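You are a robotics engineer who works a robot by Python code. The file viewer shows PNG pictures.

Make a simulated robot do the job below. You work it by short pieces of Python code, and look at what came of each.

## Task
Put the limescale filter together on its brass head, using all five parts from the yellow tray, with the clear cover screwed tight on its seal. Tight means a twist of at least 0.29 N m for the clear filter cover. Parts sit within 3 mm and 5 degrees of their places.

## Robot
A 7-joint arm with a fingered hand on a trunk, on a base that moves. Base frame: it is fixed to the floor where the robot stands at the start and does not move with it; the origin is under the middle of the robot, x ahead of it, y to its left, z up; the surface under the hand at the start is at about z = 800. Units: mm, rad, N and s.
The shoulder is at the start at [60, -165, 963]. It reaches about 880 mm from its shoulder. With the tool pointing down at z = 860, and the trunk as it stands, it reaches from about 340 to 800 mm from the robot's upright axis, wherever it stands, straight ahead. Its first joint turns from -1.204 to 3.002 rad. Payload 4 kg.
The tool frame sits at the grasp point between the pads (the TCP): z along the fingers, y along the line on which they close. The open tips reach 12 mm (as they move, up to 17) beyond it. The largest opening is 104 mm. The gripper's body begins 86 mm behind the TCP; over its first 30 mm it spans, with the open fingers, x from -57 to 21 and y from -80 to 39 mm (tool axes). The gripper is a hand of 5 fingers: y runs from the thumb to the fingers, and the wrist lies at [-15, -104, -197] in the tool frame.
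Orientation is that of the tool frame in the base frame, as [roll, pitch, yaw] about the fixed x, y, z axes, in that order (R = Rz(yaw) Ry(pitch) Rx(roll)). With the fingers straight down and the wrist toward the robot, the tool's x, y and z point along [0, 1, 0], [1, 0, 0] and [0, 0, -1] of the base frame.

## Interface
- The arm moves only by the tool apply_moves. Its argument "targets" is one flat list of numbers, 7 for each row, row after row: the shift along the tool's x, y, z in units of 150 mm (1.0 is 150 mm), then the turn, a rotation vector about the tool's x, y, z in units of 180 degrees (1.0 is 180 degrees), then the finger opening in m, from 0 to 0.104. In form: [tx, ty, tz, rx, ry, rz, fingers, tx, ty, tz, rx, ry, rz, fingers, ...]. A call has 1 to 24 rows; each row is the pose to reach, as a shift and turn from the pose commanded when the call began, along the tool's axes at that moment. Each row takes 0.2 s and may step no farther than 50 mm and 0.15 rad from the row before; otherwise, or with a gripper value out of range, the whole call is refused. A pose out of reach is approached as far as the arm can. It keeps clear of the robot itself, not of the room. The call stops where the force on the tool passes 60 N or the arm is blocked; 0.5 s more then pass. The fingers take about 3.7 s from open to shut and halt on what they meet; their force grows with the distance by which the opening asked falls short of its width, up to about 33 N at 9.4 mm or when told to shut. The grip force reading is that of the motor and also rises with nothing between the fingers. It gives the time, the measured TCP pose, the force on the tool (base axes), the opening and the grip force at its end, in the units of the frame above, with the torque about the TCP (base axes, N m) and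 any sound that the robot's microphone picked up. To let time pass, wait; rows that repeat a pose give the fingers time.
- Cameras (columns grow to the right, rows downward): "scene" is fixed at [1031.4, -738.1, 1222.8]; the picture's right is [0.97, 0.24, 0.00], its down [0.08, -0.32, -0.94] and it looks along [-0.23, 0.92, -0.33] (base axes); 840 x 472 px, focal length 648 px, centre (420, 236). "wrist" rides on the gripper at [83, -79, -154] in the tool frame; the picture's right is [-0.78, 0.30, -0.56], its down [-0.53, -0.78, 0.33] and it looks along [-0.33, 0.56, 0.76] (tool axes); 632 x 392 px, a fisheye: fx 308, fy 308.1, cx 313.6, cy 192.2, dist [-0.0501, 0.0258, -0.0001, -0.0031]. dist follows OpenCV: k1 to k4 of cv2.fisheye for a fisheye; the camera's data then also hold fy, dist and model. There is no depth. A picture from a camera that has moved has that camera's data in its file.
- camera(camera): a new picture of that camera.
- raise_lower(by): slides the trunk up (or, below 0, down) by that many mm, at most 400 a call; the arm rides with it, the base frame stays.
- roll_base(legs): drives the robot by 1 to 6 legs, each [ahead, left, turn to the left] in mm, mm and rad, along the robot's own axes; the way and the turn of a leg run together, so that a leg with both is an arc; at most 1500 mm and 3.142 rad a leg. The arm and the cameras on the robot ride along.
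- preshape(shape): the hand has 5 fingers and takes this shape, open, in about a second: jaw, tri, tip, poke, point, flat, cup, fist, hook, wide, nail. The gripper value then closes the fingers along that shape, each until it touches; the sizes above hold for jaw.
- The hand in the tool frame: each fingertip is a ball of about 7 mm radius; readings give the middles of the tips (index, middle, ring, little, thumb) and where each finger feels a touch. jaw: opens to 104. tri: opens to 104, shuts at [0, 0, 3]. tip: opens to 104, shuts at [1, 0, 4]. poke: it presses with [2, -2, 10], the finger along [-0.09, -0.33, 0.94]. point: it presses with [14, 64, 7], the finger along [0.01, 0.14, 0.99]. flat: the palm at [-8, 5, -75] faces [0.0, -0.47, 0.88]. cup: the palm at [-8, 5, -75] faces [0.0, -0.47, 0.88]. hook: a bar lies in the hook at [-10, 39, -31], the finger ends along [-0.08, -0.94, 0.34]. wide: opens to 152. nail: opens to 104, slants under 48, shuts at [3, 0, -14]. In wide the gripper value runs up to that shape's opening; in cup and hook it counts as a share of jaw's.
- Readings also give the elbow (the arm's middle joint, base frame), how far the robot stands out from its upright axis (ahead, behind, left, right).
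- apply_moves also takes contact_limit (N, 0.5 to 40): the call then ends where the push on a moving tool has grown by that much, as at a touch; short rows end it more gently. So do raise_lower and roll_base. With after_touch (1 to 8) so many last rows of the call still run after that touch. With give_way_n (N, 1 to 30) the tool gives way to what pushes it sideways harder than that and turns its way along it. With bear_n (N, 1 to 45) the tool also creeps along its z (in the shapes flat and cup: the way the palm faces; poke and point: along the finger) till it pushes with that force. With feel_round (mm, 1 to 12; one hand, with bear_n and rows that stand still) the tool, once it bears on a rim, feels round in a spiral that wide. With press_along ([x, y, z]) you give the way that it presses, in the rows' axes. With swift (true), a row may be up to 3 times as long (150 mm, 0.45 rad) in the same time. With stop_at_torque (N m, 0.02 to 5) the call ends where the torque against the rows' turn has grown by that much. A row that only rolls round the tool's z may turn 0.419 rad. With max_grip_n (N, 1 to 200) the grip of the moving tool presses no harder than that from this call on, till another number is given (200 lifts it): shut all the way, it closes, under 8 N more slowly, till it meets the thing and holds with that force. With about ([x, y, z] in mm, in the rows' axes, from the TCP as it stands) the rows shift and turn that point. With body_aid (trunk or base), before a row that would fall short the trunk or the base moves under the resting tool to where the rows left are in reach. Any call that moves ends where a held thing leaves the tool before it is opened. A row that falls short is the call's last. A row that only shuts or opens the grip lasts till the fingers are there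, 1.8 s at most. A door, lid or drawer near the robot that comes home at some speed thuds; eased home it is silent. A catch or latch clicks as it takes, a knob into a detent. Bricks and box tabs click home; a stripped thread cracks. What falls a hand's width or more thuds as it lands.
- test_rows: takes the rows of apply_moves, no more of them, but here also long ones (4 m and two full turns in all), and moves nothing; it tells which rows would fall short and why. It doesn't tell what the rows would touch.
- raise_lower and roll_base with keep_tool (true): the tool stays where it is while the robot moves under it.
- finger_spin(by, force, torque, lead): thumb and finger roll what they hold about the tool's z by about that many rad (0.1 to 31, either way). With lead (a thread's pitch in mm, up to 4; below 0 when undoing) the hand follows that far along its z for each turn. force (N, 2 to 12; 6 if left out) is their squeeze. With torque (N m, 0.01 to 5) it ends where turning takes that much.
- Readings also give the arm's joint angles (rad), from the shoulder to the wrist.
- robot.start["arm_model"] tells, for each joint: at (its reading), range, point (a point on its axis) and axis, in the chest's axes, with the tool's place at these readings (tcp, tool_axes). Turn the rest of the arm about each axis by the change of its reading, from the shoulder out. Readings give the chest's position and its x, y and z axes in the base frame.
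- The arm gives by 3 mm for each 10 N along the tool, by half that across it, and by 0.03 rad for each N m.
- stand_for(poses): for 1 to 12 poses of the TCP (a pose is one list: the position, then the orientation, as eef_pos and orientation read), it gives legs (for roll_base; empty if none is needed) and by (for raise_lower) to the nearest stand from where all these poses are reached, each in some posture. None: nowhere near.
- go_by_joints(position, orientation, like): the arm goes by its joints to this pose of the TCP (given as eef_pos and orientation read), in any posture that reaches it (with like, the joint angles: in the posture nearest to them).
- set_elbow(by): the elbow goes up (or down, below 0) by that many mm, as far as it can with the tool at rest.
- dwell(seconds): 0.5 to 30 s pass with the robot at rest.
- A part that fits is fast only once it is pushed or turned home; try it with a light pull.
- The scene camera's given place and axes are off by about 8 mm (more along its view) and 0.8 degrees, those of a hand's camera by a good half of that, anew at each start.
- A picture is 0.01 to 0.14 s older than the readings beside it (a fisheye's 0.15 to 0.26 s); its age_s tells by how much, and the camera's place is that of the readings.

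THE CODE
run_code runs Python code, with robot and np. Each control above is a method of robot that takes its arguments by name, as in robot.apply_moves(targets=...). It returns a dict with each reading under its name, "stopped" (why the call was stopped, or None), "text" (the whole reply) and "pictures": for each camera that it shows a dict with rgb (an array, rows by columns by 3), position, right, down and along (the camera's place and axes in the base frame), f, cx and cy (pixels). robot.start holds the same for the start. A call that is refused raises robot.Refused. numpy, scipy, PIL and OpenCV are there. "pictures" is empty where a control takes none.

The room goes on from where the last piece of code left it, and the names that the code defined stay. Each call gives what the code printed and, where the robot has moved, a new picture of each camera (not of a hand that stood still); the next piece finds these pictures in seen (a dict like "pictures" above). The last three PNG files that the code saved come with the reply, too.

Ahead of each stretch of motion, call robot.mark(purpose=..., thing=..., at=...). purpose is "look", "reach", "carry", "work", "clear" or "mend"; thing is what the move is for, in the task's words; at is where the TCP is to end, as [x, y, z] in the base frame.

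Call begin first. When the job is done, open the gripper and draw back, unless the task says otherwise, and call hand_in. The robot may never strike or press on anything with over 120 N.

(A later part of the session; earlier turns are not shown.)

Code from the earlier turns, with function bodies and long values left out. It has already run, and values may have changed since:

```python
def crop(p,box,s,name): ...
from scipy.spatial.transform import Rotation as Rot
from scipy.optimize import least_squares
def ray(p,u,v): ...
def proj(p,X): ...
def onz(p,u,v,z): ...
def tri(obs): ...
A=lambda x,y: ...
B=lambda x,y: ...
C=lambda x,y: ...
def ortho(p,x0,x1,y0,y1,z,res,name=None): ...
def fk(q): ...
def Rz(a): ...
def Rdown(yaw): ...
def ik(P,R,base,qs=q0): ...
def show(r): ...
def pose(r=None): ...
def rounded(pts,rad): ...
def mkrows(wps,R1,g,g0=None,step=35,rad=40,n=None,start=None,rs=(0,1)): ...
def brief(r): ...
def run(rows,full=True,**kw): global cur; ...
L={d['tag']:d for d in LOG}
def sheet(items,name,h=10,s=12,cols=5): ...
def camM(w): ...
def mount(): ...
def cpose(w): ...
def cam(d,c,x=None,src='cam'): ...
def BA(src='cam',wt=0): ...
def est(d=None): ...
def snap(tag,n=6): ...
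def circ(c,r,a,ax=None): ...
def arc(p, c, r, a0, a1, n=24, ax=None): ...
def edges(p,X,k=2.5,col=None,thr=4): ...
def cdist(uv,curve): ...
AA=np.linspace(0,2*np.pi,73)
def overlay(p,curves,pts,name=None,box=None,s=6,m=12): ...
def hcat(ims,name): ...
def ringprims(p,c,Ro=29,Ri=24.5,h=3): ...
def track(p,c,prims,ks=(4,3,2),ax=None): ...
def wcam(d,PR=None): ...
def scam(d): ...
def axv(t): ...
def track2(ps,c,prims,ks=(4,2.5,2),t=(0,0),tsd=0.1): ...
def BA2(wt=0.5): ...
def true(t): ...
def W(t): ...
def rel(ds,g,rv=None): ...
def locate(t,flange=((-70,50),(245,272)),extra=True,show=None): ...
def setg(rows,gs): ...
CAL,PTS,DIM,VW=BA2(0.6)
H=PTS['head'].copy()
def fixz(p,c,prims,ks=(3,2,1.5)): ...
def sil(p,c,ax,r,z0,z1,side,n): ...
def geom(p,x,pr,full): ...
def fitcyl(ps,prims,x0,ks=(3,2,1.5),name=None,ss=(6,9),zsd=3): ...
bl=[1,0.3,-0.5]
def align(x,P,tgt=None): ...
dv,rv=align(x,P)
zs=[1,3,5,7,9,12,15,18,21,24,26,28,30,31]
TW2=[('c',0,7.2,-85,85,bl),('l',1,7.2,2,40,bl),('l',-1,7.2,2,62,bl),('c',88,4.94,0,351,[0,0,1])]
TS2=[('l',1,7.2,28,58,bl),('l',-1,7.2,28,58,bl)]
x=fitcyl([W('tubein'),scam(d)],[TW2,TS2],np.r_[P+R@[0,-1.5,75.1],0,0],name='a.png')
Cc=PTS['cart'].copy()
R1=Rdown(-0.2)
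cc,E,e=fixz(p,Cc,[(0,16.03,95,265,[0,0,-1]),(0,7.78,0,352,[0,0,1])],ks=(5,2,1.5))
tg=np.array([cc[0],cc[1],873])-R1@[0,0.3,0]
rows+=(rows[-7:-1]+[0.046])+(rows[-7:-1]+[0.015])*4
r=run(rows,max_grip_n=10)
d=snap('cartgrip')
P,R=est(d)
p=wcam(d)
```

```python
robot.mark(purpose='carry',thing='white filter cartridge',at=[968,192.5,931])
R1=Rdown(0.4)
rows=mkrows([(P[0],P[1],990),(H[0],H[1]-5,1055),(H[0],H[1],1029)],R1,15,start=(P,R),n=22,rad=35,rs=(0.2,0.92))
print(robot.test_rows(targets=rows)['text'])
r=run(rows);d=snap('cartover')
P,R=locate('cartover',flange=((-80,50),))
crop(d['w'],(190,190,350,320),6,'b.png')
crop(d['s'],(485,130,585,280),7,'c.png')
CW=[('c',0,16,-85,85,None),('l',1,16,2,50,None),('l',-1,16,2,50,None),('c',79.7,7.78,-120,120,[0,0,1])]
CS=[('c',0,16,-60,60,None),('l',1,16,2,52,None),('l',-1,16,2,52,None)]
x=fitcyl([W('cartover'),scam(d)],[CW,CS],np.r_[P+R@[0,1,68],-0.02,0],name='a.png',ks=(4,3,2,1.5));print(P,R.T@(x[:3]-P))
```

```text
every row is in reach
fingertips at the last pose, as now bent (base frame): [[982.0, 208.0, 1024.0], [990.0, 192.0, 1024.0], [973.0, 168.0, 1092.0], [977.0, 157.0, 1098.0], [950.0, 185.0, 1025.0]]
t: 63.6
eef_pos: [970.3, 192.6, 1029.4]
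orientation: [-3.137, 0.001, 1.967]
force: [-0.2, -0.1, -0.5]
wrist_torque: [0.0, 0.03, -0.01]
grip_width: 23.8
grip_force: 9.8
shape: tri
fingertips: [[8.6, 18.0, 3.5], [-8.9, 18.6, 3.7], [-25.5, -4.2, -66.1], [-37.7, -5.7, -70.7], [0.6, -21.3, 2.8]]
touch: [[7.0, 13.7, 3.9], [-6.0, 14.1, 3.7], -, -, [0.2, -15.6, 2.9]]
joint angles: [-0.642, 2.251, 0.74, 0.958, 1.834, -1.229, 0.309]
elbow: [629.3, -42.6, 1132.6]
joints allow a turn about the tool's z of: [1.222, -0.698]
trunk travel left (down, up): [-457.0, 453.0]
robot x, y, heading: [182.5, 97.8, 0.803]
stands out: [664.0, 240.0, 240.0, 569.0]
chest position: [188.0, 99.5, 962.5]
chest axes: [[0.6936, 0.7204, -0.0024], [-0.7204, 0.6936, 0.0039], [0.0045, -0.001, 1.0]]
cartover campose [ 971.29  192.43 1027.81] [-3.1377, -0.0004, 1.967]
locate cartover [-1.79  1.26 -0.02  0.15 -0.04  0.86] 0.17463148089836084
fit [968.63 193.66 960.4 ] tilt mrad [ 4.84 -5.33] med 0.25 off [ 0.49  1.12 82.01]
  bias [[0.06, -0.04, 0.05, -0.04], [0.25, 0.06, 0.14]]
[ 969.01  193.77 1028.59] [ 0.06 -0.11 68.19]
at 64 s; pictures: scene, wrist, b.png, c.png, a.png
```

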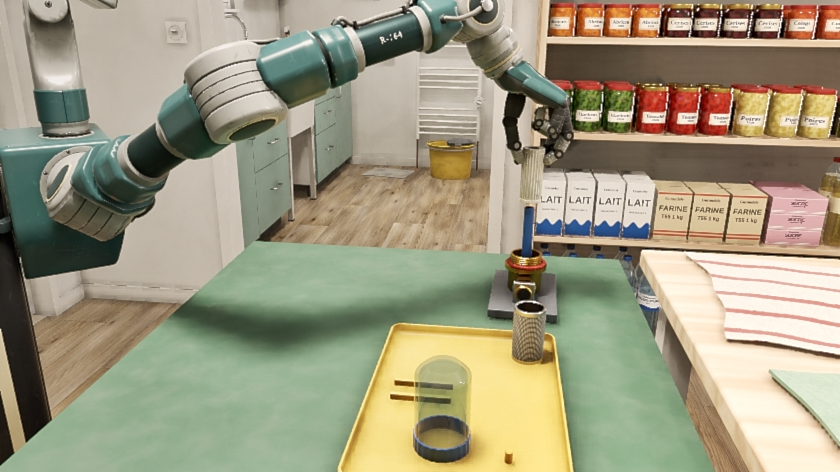

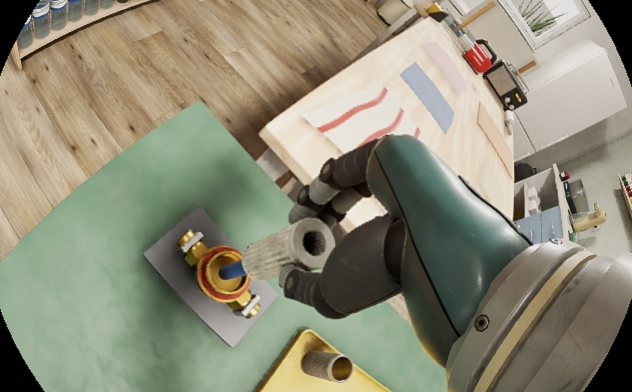

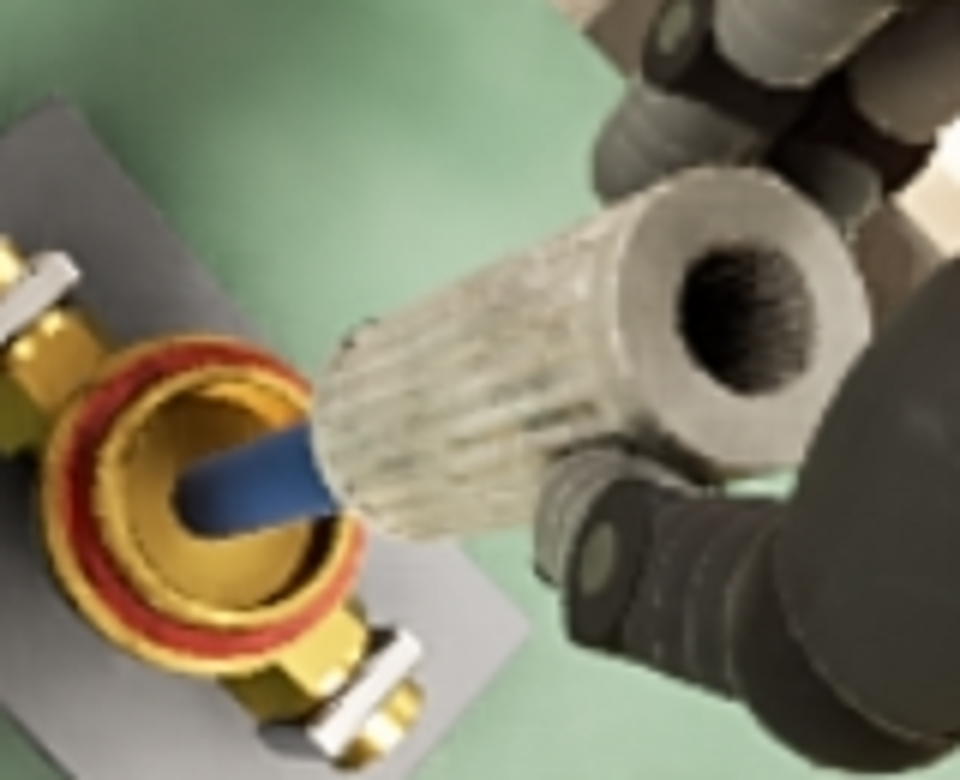

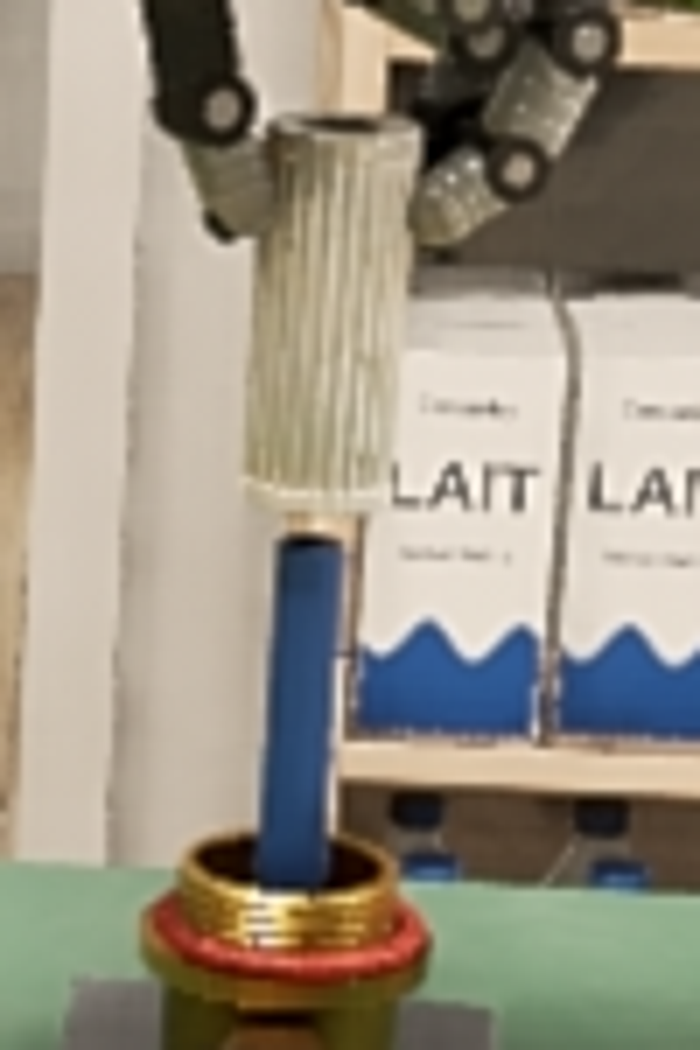

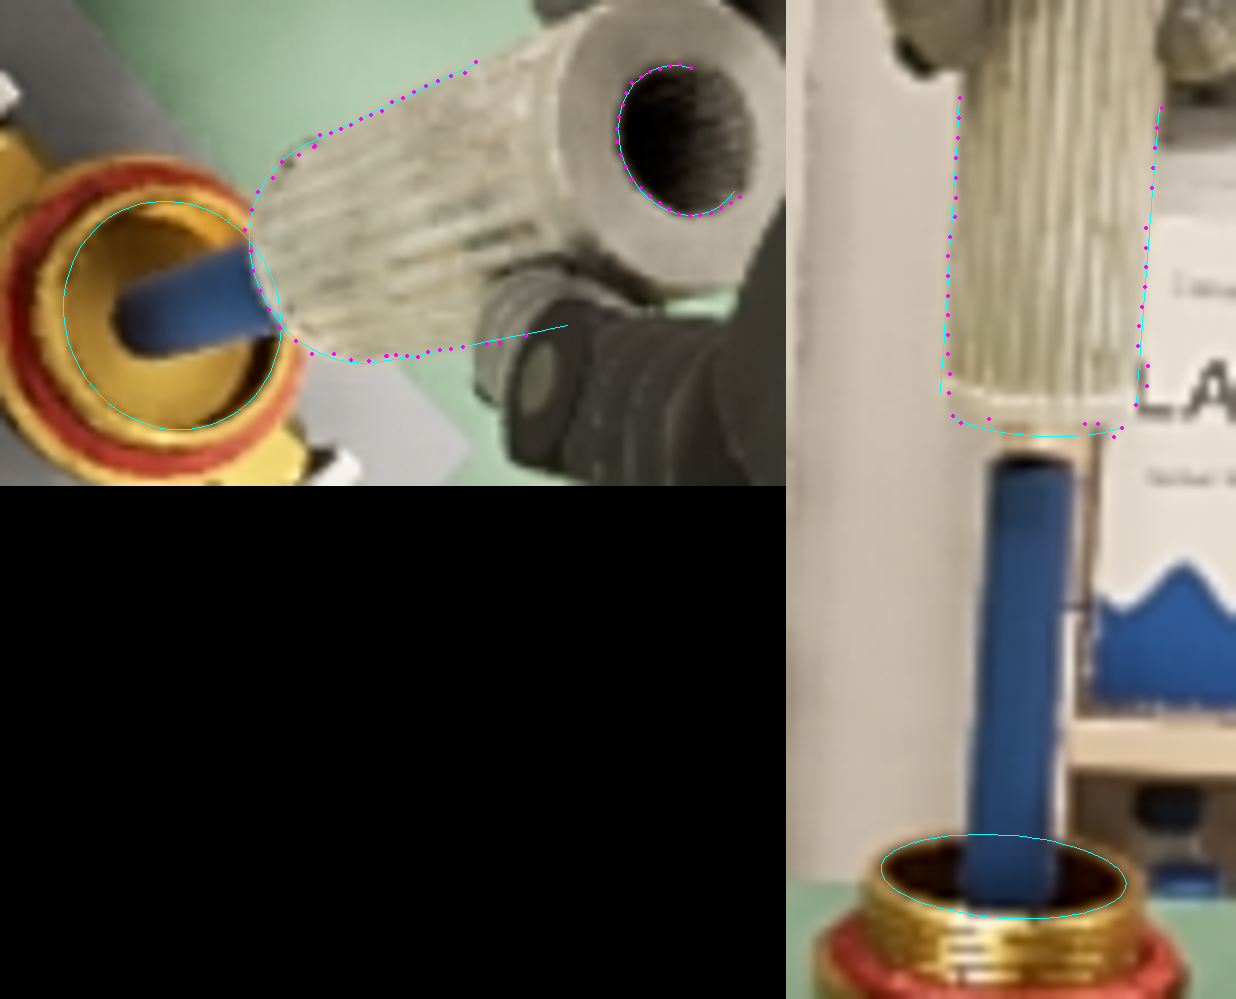

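```python
TW3=[('c',0,7.2,-85,85,bl),('l',1,7.2,2,40,bl),('l',-1,7.2,2,40,bl)]
TS3=[('l',1,7.2,26,84,bl),('l',-1,7.2,26,84,bl)]
xt=fitcyl([W('cartover'),scam(d)],[TW3,TS3],np.r_[H[0],H[1],863.3,0,0],name='a.png',zsd=0.2)
top=xt[:3]+88*axv(xt[3:]);print('tube top',top,'cart off',x[:3]-top)
CS=[('l',1,15.8,8,52,None),('l',-1,15.8,8,52,None),('c',79.7,16,120,240,None)]
x2=fitcyl([W('cartover'),scam(d)],[CW,CS],x,ks=(2,1.5))
xt2=fitcyl([scam(L['cartgrip'])],[TS3],np.r_[H[0],H[1],863.3,0,0],zsd=0.2);print(xt2[:3]+88*axv(xt2[3:]))
```

```text
fit [968.31 192.42 863.28] tilt mrad [1.85 5.63] med 0.11 off [  0.17  -0.12 -15.11]
  bias [[0.1, 0.01, 0.25], [0.2, 0.1]]
tube top [968.47 192.92 951.27] cart off [0.16 0.75 9.12]
fit [968.61 193.66 960.54] tilt mrad [ 4.13 -5.04] med 0.22 off [ 0.47  1.12 82.15]
  bias [[0.09, -0.08, 0.0, -0.03], [-0.03, -0.02, -0.06]]
fit [967.58 208.65 863.3 ] tilt mrad [-16.52 168.1 ] med 0.1 off [ -0.55  16.11 -15.09]
  bias [[0.01, 0.0]]
[966.15 223.23 950.07]
at 64 s; pictures: a.png
```

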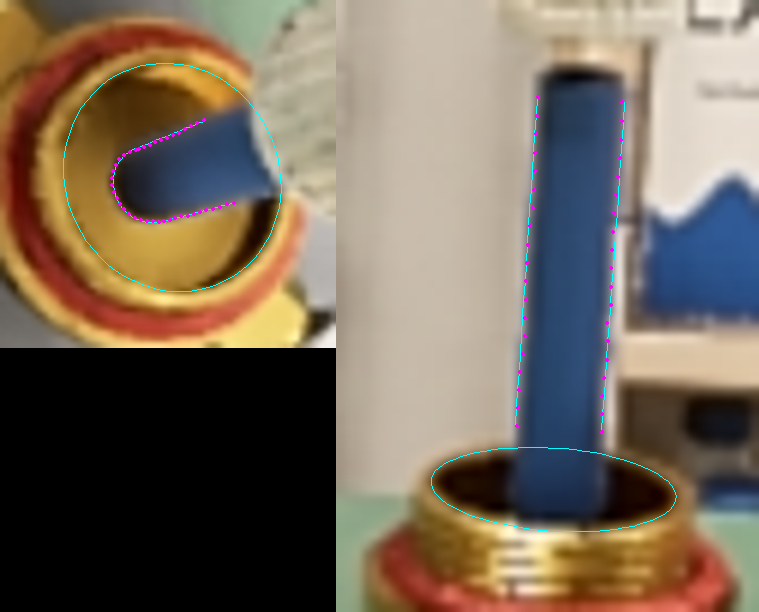

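```python
dv,rv=align(x2,P,[968.3,192.7]);print(dv,rv)
zs=[1.5,4,6,8,10,12,15,20,30,40,50,60,70,80,88,93,96,98,100,101.5]
r=run(rel([dv-[0,0,z] for z in zs],15,[rv]*len(zs)),contact_limit=3)
d=snap('cartin');P,R=locate('cartin',flange=((-80,50),));print(P)
crop(d['w'],(190,190,350,320),6,'b.png')
crop(d['s'],(485,130,585,280),7,'c.png')
```

```text
[-0.59 -0.62 -0.  ] [-0.01 -0.    0.  ]
t: 69.7
eef_pos: [969.5, 193.0, 929.1]
orientation: [3.138, 0.007, 1.97]
force: [-0.3, -0.9, 1.0]
wrist_torque: [0.02, -0.02, 0.04]
grip_width: 24.4
grip_force: 9.4
shape: tri
fingertips: [[8.2, 18.0, 4.3], [-8.9, 18.6, 3.7], [-25.5, -4.2, -66.1], [-37.7, -5.7, -70.7], [-0.8, -21.7, 2.5]]
touch: [[5.5, 13.6, 4.6], [-6.0, 13.8, 3.4], -, -, [-0.8, -16.0, 2.6]]
joint angles: [-0.688, 2.108, 0.695, 1.208, 1.686, -1.063, 0.469]
elbow: [640.2, -77.1, 1096.5]
joints allow a turn about the tool's z of: [1.571, -1.047]
trunk travel left (down, up): [-457.0, 453.0]
robot x, y, heading: [182.5, 97.8, 0.803]
stands out: [664.0, 240.0, 240.0, 568.0]
chest position: [187.6, 98.9, 962.3]
chest axes: [[0.6936, 0.7204, -0.0022], [-0.7204, 0.6936, 0.0039], [0.0043, -0.0011, 1.0]]
stopped in row 20: the force on the tool changed by as much as was asked; the commanded pose now lies on the row's line, as far along as the tool got
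cartin campose [970.1  192.52 928.88] [3.1391, 0.0065, 1.967]
locate cartin [-0.08 -0.34  0.68  0.32  0.28  1.99] 0.2685232318884184
[969.72 192.42 929.67]
at 70 s; pictures: scene, wrist, b.png, c.png
```

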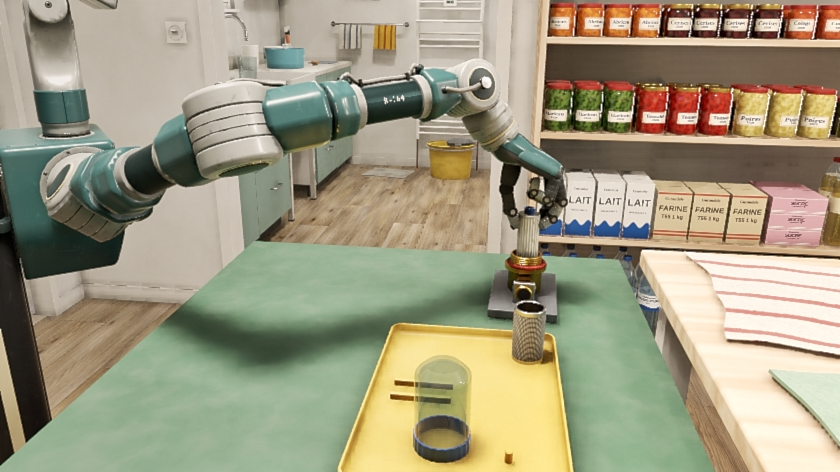

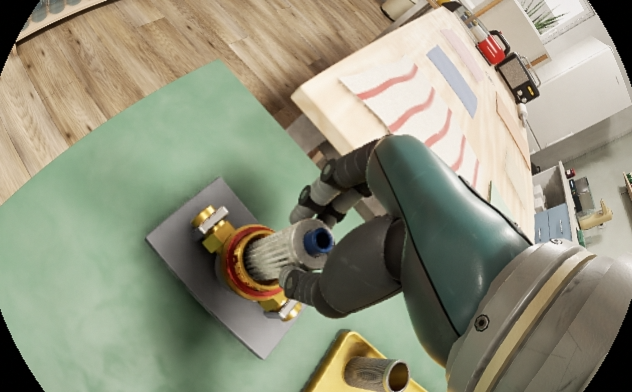

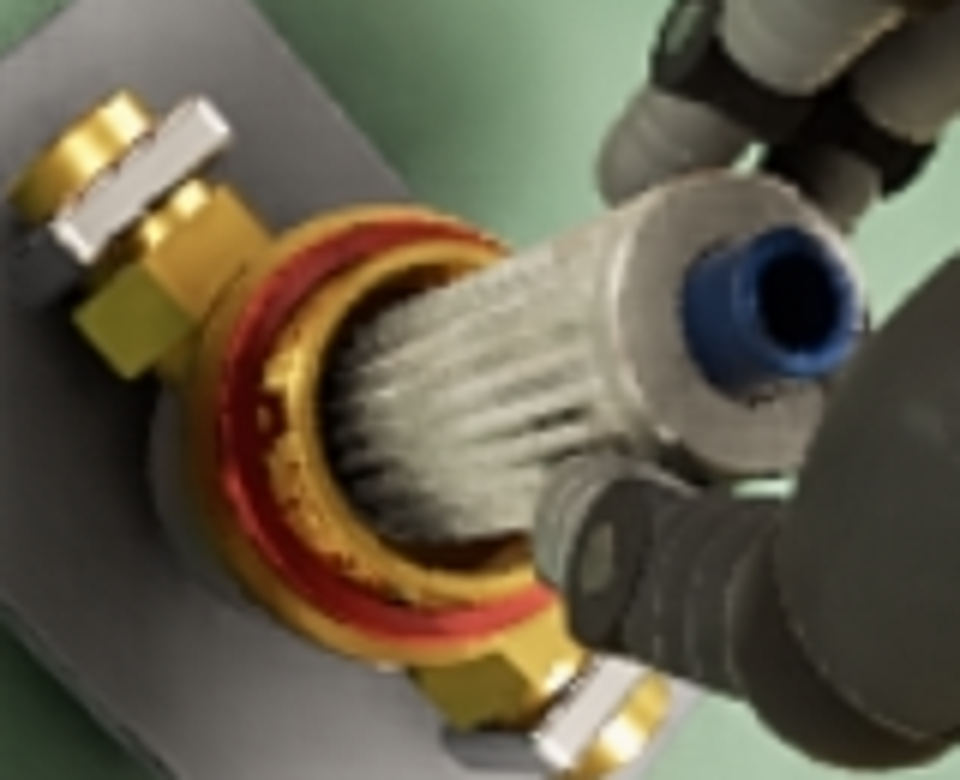

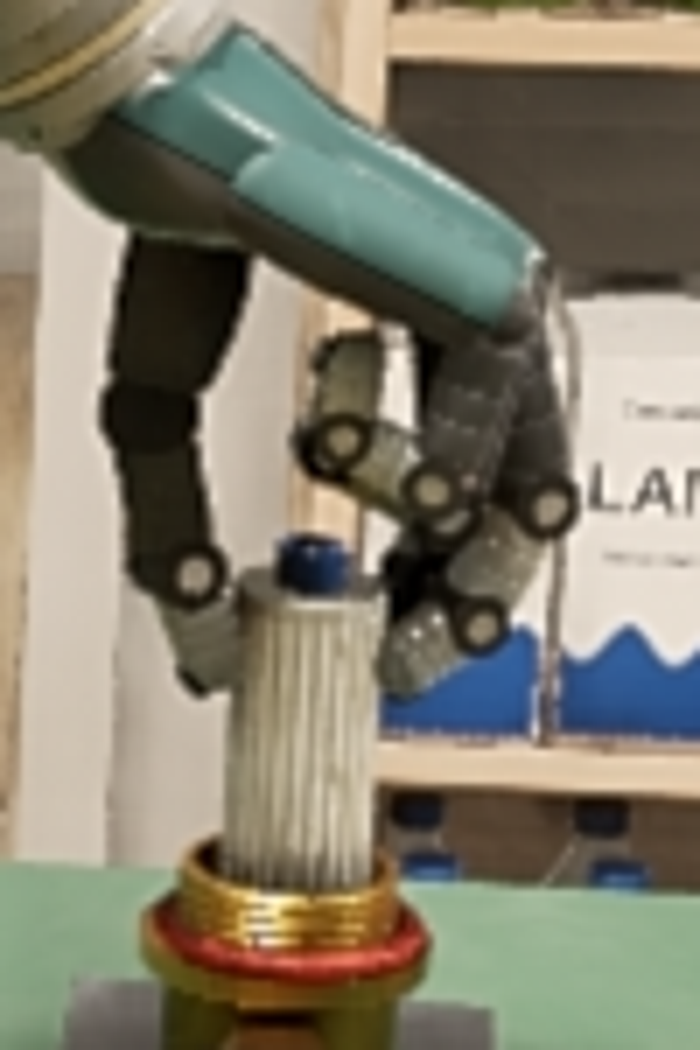

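```python
robot.mark(purpose='clear',thing='white filter cartridge',at=[969,192,985])
r=run(rel([(0,0,0)]*1,52),full=False)
Sv=PTS['slv'].copy();R1=Rdown(0.1);tg=np.array([Sv[0],Sv[1],866.5])
robot.mark(purpose='reach',thing='mesh sleeve',at=[float(v) for v in tg])
rows=mkrows([(P[0],P[1],998),(tg[0],tg[1]+8,945),(tg[0],tg[1],897)],R1,55,start=(P,R),n=13,rad=25,rs=(0.1,0.9))
r=run(rows,full=False);print(r['elbow']);d=snap('slvhover');P,R=est(d);p=wcam(d)
cc,E,e=fixz(p,Sv,[(0,16.54,0,352,[0,.3,1])],ks=(5,2,1.5));print(cc,cc-Sv,e,'tool',R.T@(cc-P))
overlay(p,[circ(cc,19.7,AA),circ([cc[0],cc[1],804.5],19.7,AA)],E,'a.png',box=(210,180,370,330),s=6)
overlay(scam(d),[circ([H[0],H[1],951.3],7.2,AA),circ([H[0],H[1],943],16,AA),circ(Sv,19.7,AA),circ([Sv[0],Sv[1],804.5],19.7,AA)],[],'b.png',box=(470,190,600,380),s=5)
```

```text
t 71.3 stopped: None | pos [969.6, 192.8, 929.0] ori [3.138, 0.01, 1.968] F [-0.1, -0.7, 0.4] T [0.01, 0.02, 0.03] grip 51.3 0.1
t 74.3 stopped: None | pos [990.5, 2.8, 896.7] ori [-3.141, -0.004, 1.671] F [-0.3, 0.3, -1.2] T [-0.04, 0.02, 0.04] grip 53.3 0.1
[612.8, -173.5, 1025.7]
slvhover campose [989.32   4.84 896.33] [3.1407, -0.0034, 1.668]
[989.45   3.19 875.72] [-0.99 -0.49  0.  ] 0.2932014092301124 tool [-0.66 -0.52 20.79]
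at 74 s; pictures: scene, wrist, a.png, b.png
```

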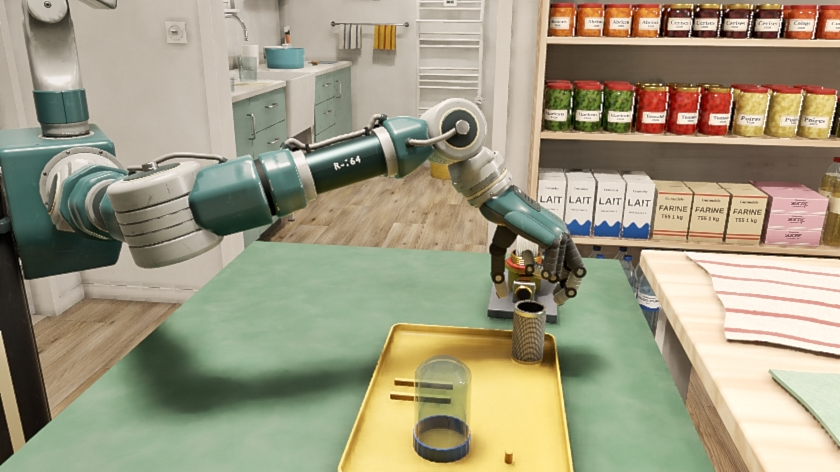

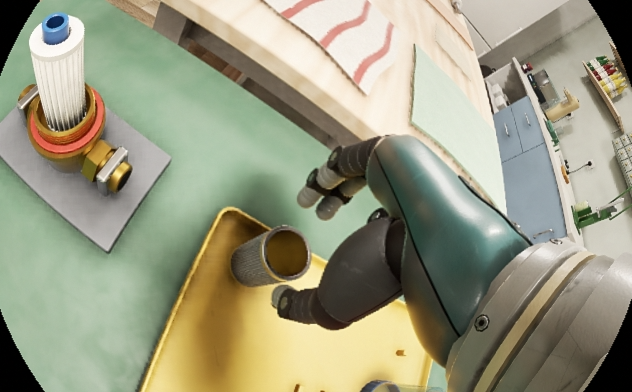

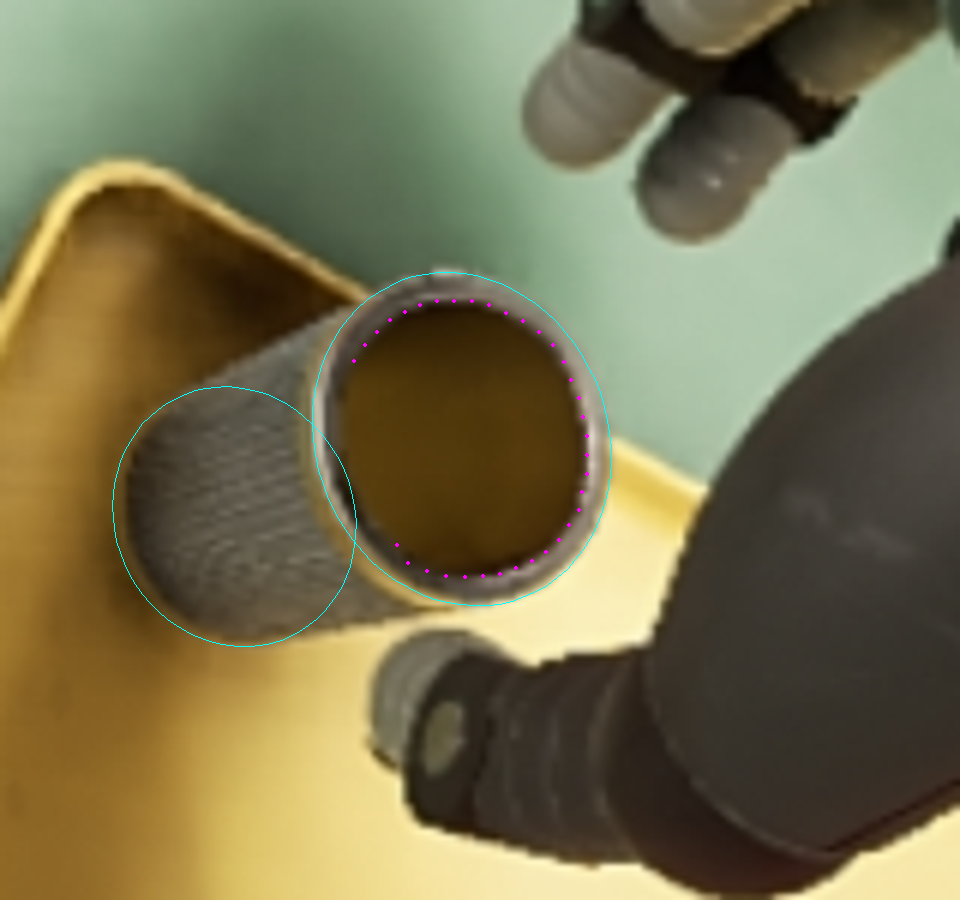

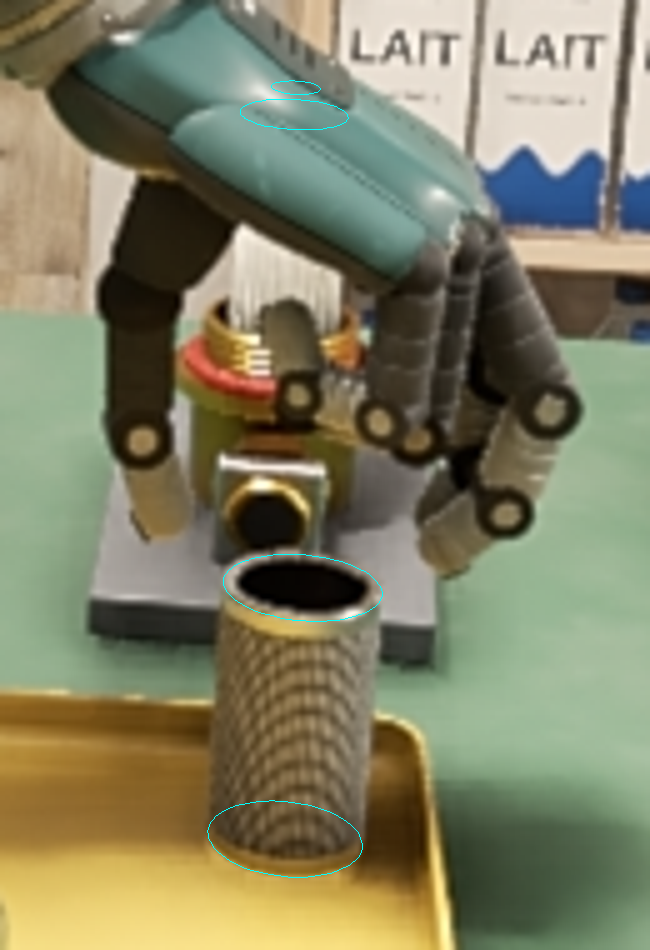

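```python
tg=np.array([cc[0],cc[1],866.5])-R1@[0,-0.8,0]
rows=mkrows([(tg[0],tg[1],890),tg],R1,54,start=(P,R),n=4,rad=5)
rows+=(rows[-7:-1]+[0.054])+(rows[-7:-1]+[0.022])*4
r=run(rows,max_grip_n=10)
d=snap('slvgrip');P,R=est(d);p=wcam(d)
overlay(p,[circ(cc,19.7,AA),circ([cc[0],cc[1],804.5],19.7,AA)],[],'a.png',box=(220,180,370,330),s=6)
overlay(scam(d),[circ(Sv,19.7,AA),circ([Sv[0],Sv[1],804.5],19.7,AA)],[],'b.png',box=(470,250,600,380),s=6)
overlay(wcam(L['slvhover']),[circ([H[0],H[1],z],r_,AA) for z,r_ in((951.3,7.2),(943,16),(878.4,23.5),(865.2,29.3))],[],'c.png',s=6)
```

```text
t: 77.1
eef_pos: [990.2, 1.6, 867.8]
orientation: [-3.141, 0.005, 1.669]
force: [0.5, 0.8, 0.7]
mean force: [-0.01, 0.02, 0.19]
wrist_torque: [0.01, -0.02, -0.04]
grip_width: 33.3
grip_force: 10.6
shape: tri
fingertips: [[9.2, 23.4, 4.0], [-8.9, 23.2, 4.0], [-25.4, -6.9, -62.9], [-35.2, -6.8, -68.6], [0.1, -25.0, 3.1]]
touch: [[8.0, 19.1, 3.6], [-8.0, 17.5, 3.9], -, -, [-0.2, -18.7, 2.8]]
joint angles: [-0.346, 1.709, 0.499, 1.295, 1.335, -1.182, 0.525]
elbow: [610.4, -176.9, 1008.1]
joints allow a turn about the tool's z of: [1.745, -1.222]
trunk travel left (down, up): [-457.0, 453.0]
robot x, y, heading: [182.5, 97.8, 0.803]
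stands out: [539.0, 240.0, 240.0, 710.0]
chest position: [188.4, 98.9, 962.5]
chest axes: [[0.6936, 0.7204, -0.0015], [-0.7204, 0.6936, 0.0046], [0.0043, -0.0021, 1.0]]
slvgrip campose [990.6    2.7  867.39] [3.1415, 0.0052, 1.6702]
at 77 s; pictures: scene, wrist, a.png, b.png, c.png
```

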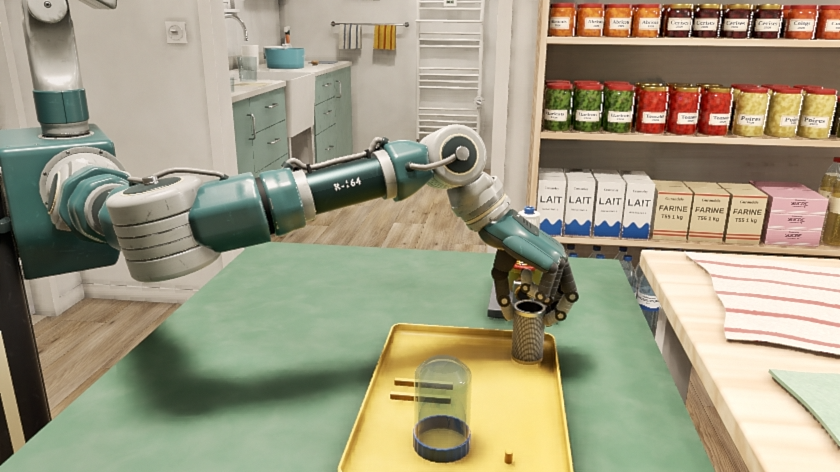

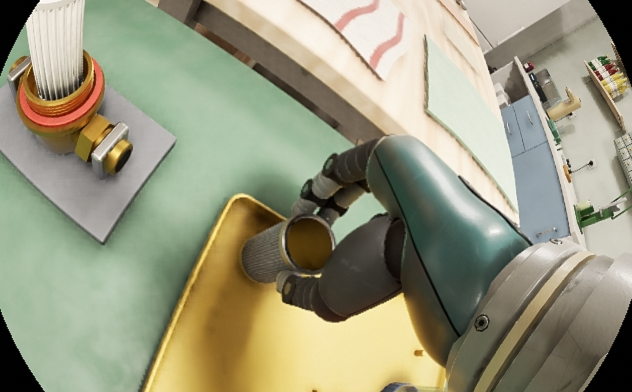

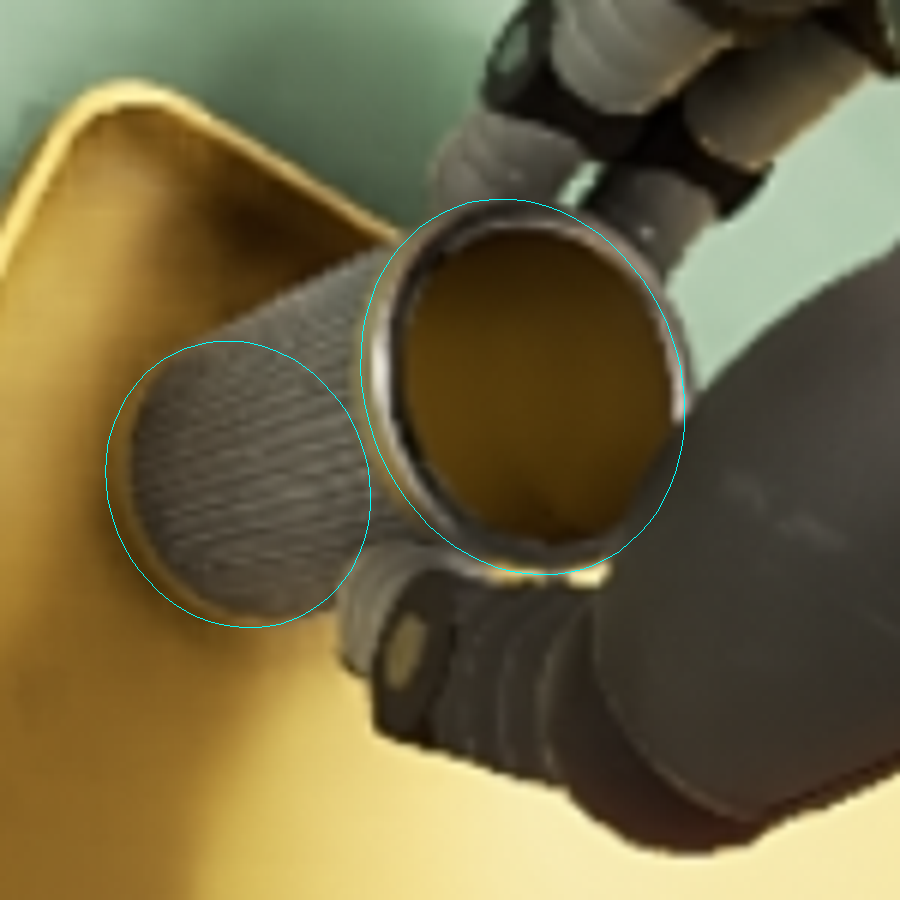

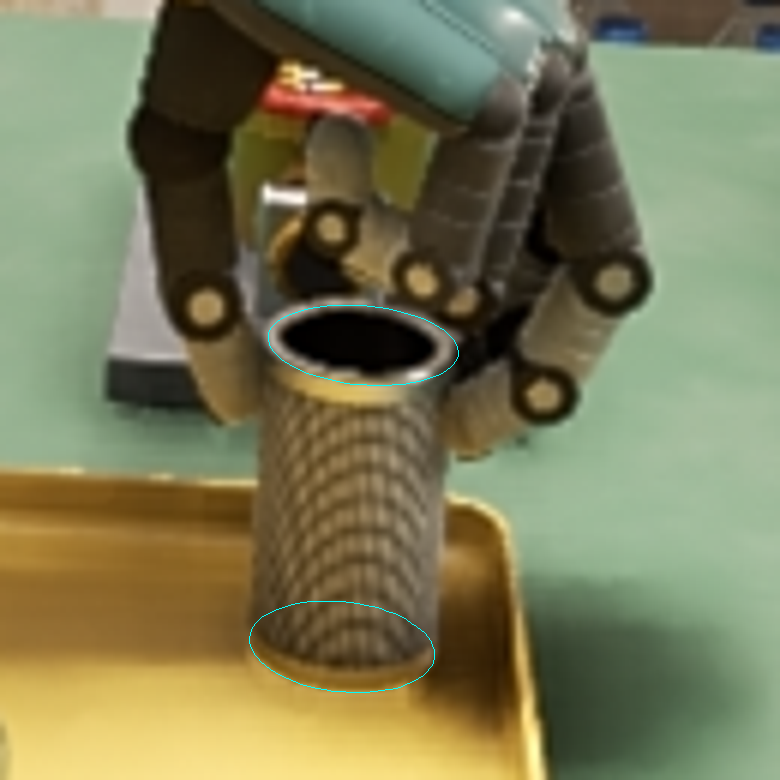

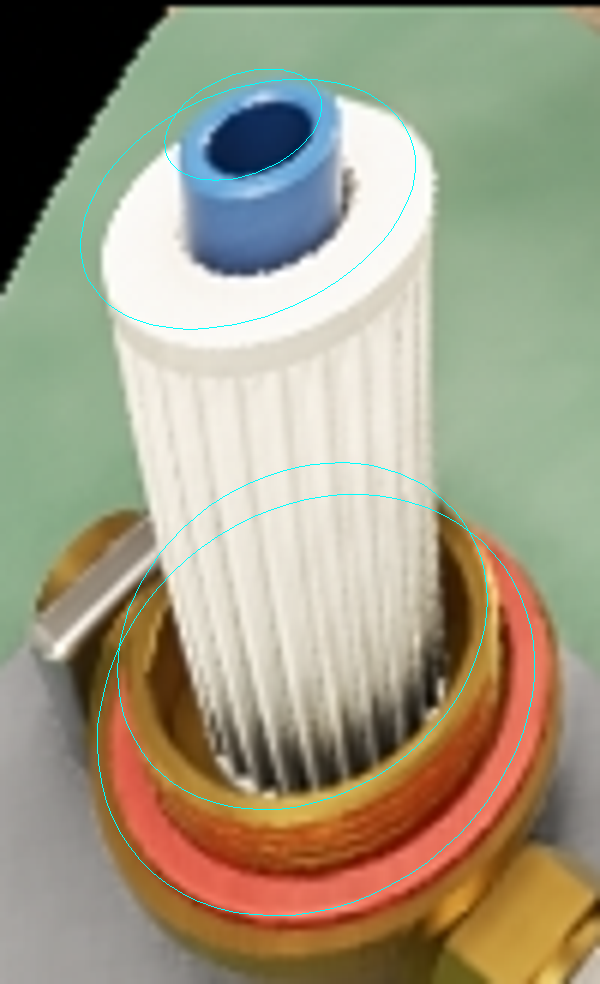

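```python
robot.mark(purpose='carry',thing='mesh sleeve',at=[968,192.5,926])
R1=Rdown(0.4)
rows=mkrows([(P[0],P[1],985),(H[0],H[1]-5,1050),(H[0],H[1],1012)],R1,22,start=(P,R),n=16,rad=35,rs=(0.2,0.9))
r=run(rows);d=snap('slvover')
P,R=locate('slvover',flange=((-80,50),))
crop(d['w'],(190,190,350,320),6,'b.png')
crop(d['s'],(485,130,585,280),7,'c.png')
SW=[('c',0,19.7,-85,85,None),('l',1,19.6,2,45,None),('l',-1,19.6,2,50,None),('c',71.2,19.7,165,215,None),('c',71.2,16.54,160,280,None)]
SS=[('c',0,19.7,-60,60,None),('l',1,19.6,2,48,None),('l',-1,19.6,2,48,None)]
x=fitcyl([W('slvover'),scam(d)],[SW,SS],np.r_[P+R@[0,0,63],0,0],name='a.png',ks=(4,3,2,1.5));print(P,R.T@(x[:3]-P))
```

```text
t: 80.8
eef_pos: [966.7, 193.5, 1011.6]
orientation: [3.14, -0.002, 1.973]
force: [0.9, -0.1, -1.3]
wrist_torque: [0.01, 0.05, 0.02]
grip_width: 32.2
grip_force: 10.1
shape: tri
fingertips: [[7.8, 23.2, 4.0], [-8.4, 22.9, 3.9], [-24.7, -4.1, -66.8], [-36.5, -4.8, -70.4], [0.1, -25.0, 3.1]]
touch: [[5.9, 18.8, 4.2], [-7.6, 18.3, 4.4], -, -, [0.6, -19.3, 3.4]]
joint angles: [-0.635, 2.21, 0.74, 1.037, 1.794, -1.201, 0.353]
elbow: [631.3, -52.8, 1126.3]
joints allow a turn about the tool's z of: [1.222, -0.873]
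trunk travel left (down, up): [-457.0, 453.0]
robot x, y, heading: [182.5, 97.8, 0.803]
stands out: [666.0, 240.0, 240.0, 566.0]
chest position: [187.3, 98.5, 962.9]
chest axes: [[0.6936, 0.7204, -0.0023], [-0.7203, 0.6936, 0.004], [0.0045, -0.0011, 1.0]]
slvover campose [ 967.5   192.83 1011.44] [-3.1415, -0.0011, 1.9717]
locate slvover [-0.16  0.61  0.73 -0.03 -0.7   3.53] 0.31069308061602396
fit [967.17 193.93 949.45] tilt mrad [ 4.54 -6.4 ] med 0.23 off [-0.97  1.39 71.06]
  bias [[0.17, -0.27, -0.31, -0.09, 0.06], [-0.62, 0.24, -0.12]]
[ 966.95  193.78 1012.25] [-0.03  0.18 62.8 ]
at 81 s; pictures: scene, wrist, b.png, c.png, a.png
```

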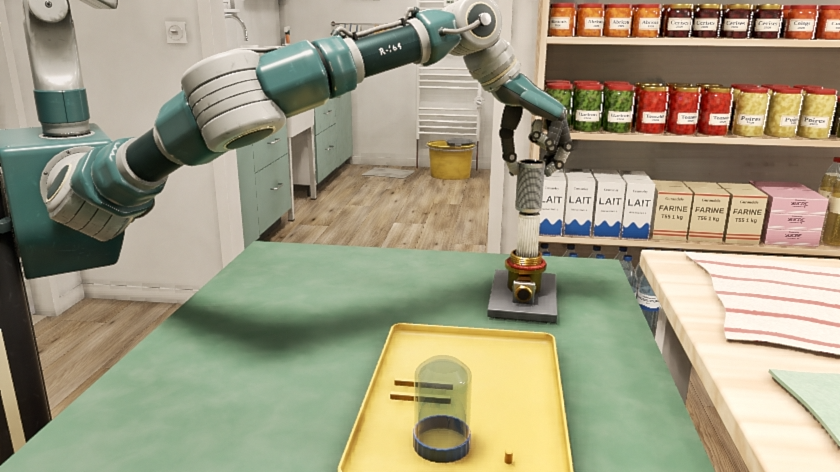

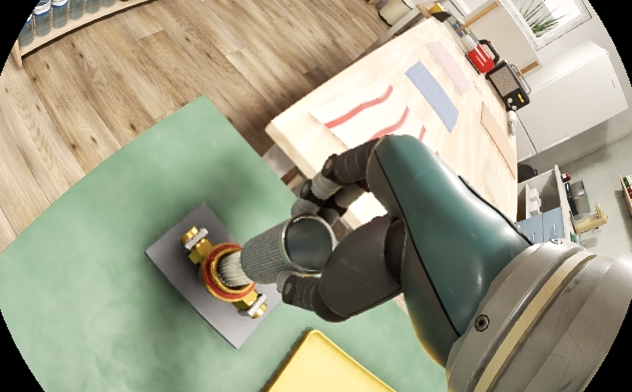

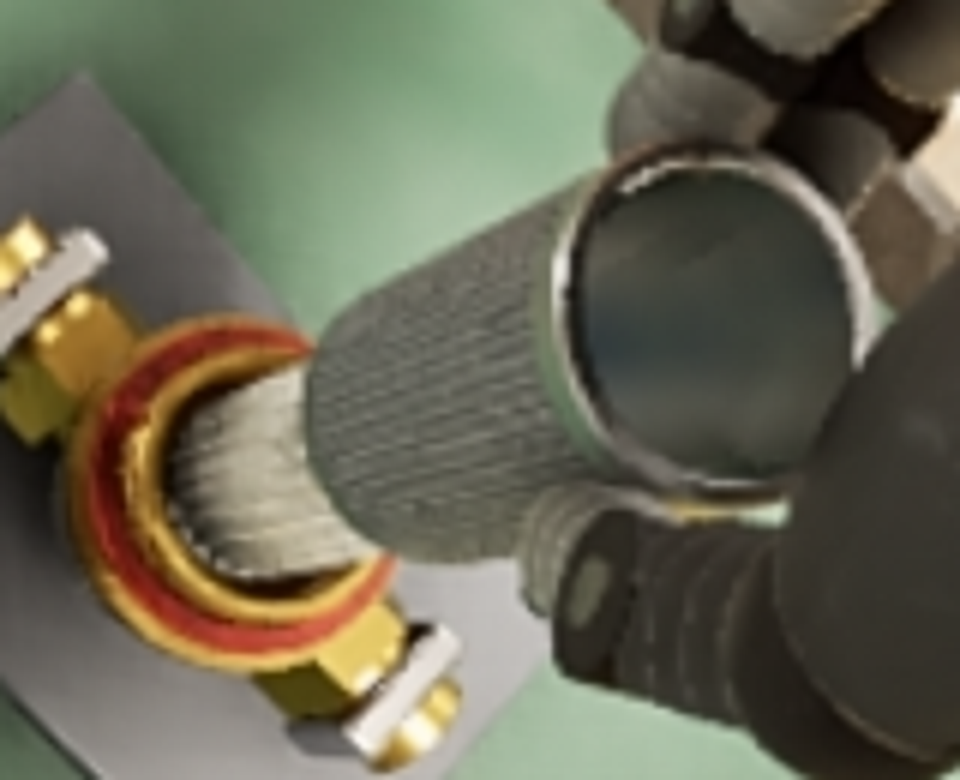

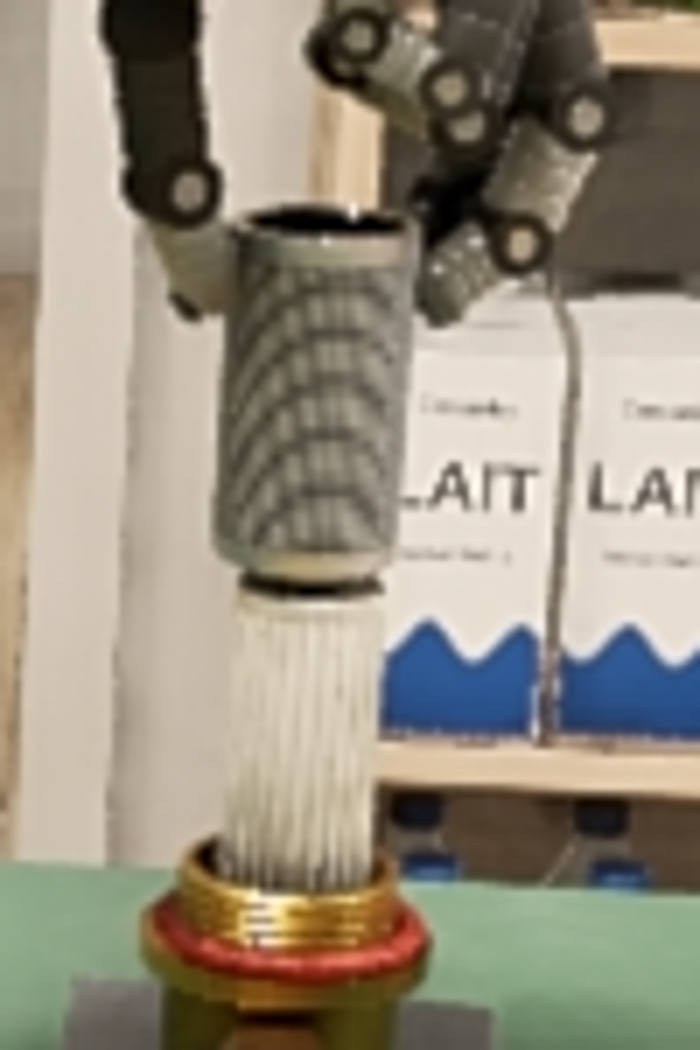

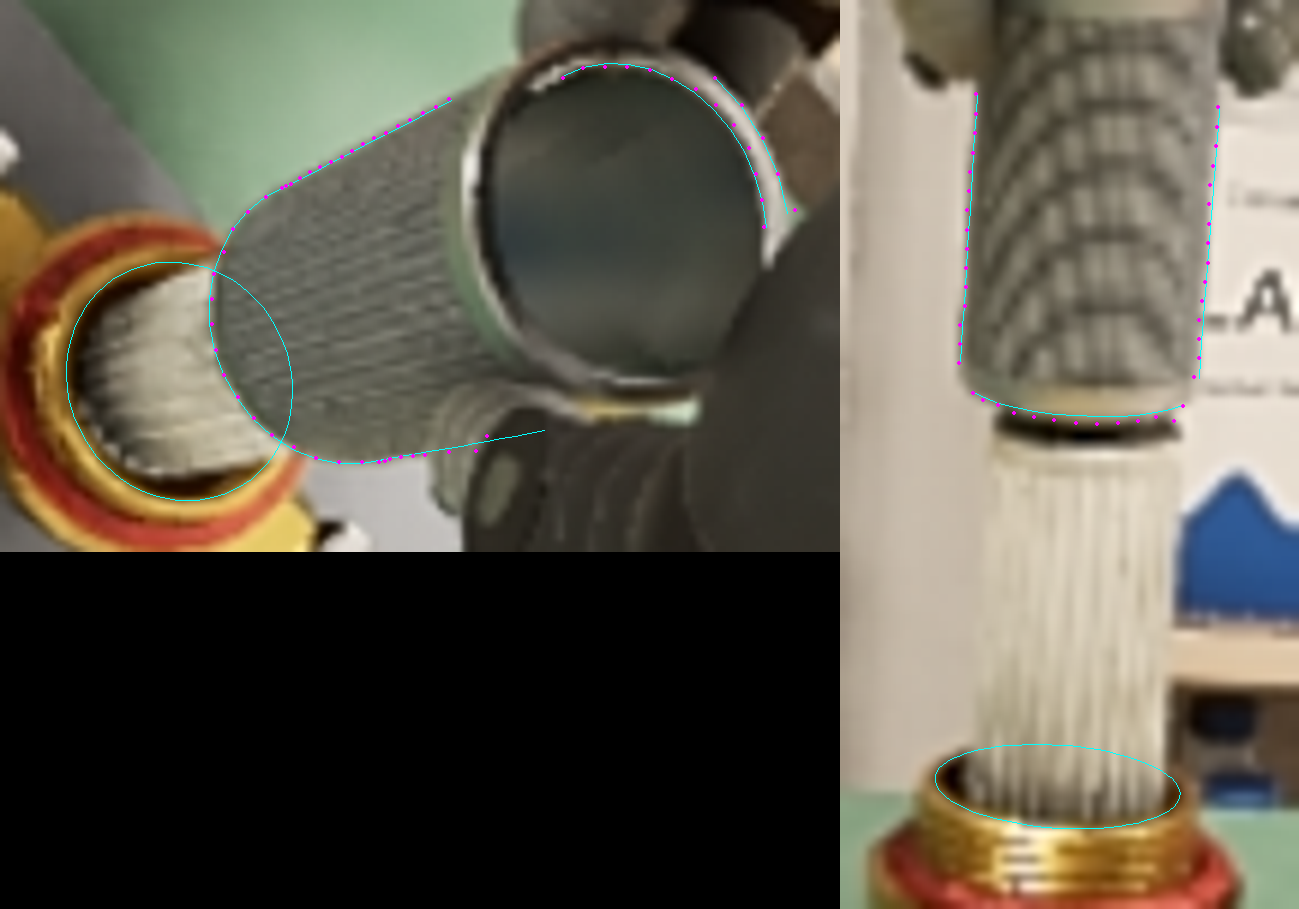

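```python
CW3=[('l',1,15.8,3,40,None),('l',-1,15.8,3,40,None)]
CS3=[('l',1,15.8,14,78,None),('l',-1,15.8,14,78,None)]
def fitup(ps,prims,x0,name=None,ks=(2,1.5,1.2),ss=(6,9)):
    x=np.array(x0,float)
    for k in ks:
        E=[[edges(p,geom(p,x,pr,False),k,pr[-1],thr=2) for pr in prs] for p,prs in zip(ps,prims)]
        f=lambda y:np.concatenate([cdist(e,proj(p,geom(p,np.r_[y,x[2:]],pr,True))) for p,Ep,prs in zip(ps,E,prims) for e,pr in zip(Ep,prs) if len(e)])
        s=least_squares(f,x[:2],loss='cauchy',f_scale=.5);x[:2]=s.x
    print('fitup',x[:3],x[:3]-H,np.median(abs(s.fun)),[[round(float(np.median(cdist(e,proj(p,geom(p,x,pr,True))))),2) if len(e) else None for e,pr in zip(Ep,prs)] for p,Ep,prs in zip(ps,E,prims)])
    if name: hcat([overlay(p,[geom(p,x,pr,False) for pr in prs]+[circ(H,20.6,AA)],Ep,s=s_,m=10) for p,Ep,prs,s_ in zip(ps,E,prims,ss)],name)
    return x
xc=fitup([W('slvover'),scam(d)],[CW3,CS3],np.r_[H[0],H[1],863.2,0,0],name='a.png',ss=(9,11))
p=W('slvover');cc,E,e=fixz(p,H,[(0,20.6,-110,110,[.5,1,0])],ks=(2,1.5));print('head seen',cc-H,e)
cc,E,e=fixz(p,H-[0,0,DIM['hf']],[(0,DIM['Fo'],-120,-60,None),(0,DIM['Fo'],60,110,None)],ks=(2,1.5));print('flange seen',cc-H,e)
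# earlier side view of the cartridge
P_,R_=locate('slvhover',flange=((70,130),(230,290)),show='c.png')
p=W('slvhover');cc,E,e=fixz(p,H,[(0,20.6,-110,110,[.5,1,0])],ks=(3,2,1.5));print('head seen side',cc-H,e)
xc2=fitcyl([p,scam(d)],[[('l',1,15.8,25,78,None),('l',-1,15.8,25,78,None),('c',79.7,16,95,130,None),('c',79.7,16,215,265,None),('c',88,4.94,0,351,None)],CS3],np.r_[H[0],H[1],863.2,0,0],name='b.png',ks=(4,2,1.5),zsd=.5);print(xc2[:3]+80*axv(xc2[3:]))
```

```text
fitup [969.41 192.38 863.2 ] [  1.28  -0.16 -15.19] 0.30645746039516797 [[-0.54, -0.41], [-0.16, -0.09]]
head seen [-0.13  0.    0.  ] 0.12408053557368803
flange seen [ -0.53   0.28 -16.18] 0.2940525150724866
locate slvhover [-0.37  1.08  0.46  0.16 -0.72 -1.2 ] 0.19450428084603
head seen side [-0.11 -0.5   0.  ] 0.28466295213812365
fit [969.26 191.74 861.26] tilt mrad [ 2.62 17.29] med 0.13 off [  1.12  -0.8  -17.13]
  bias [[-0.1, -0.18, -0.21, 0.37, 0.0], [-0.26, -0.05]]
[969.47 193.12 941.25]
at 81 s; pictures: a.png, c.png, b.png
```

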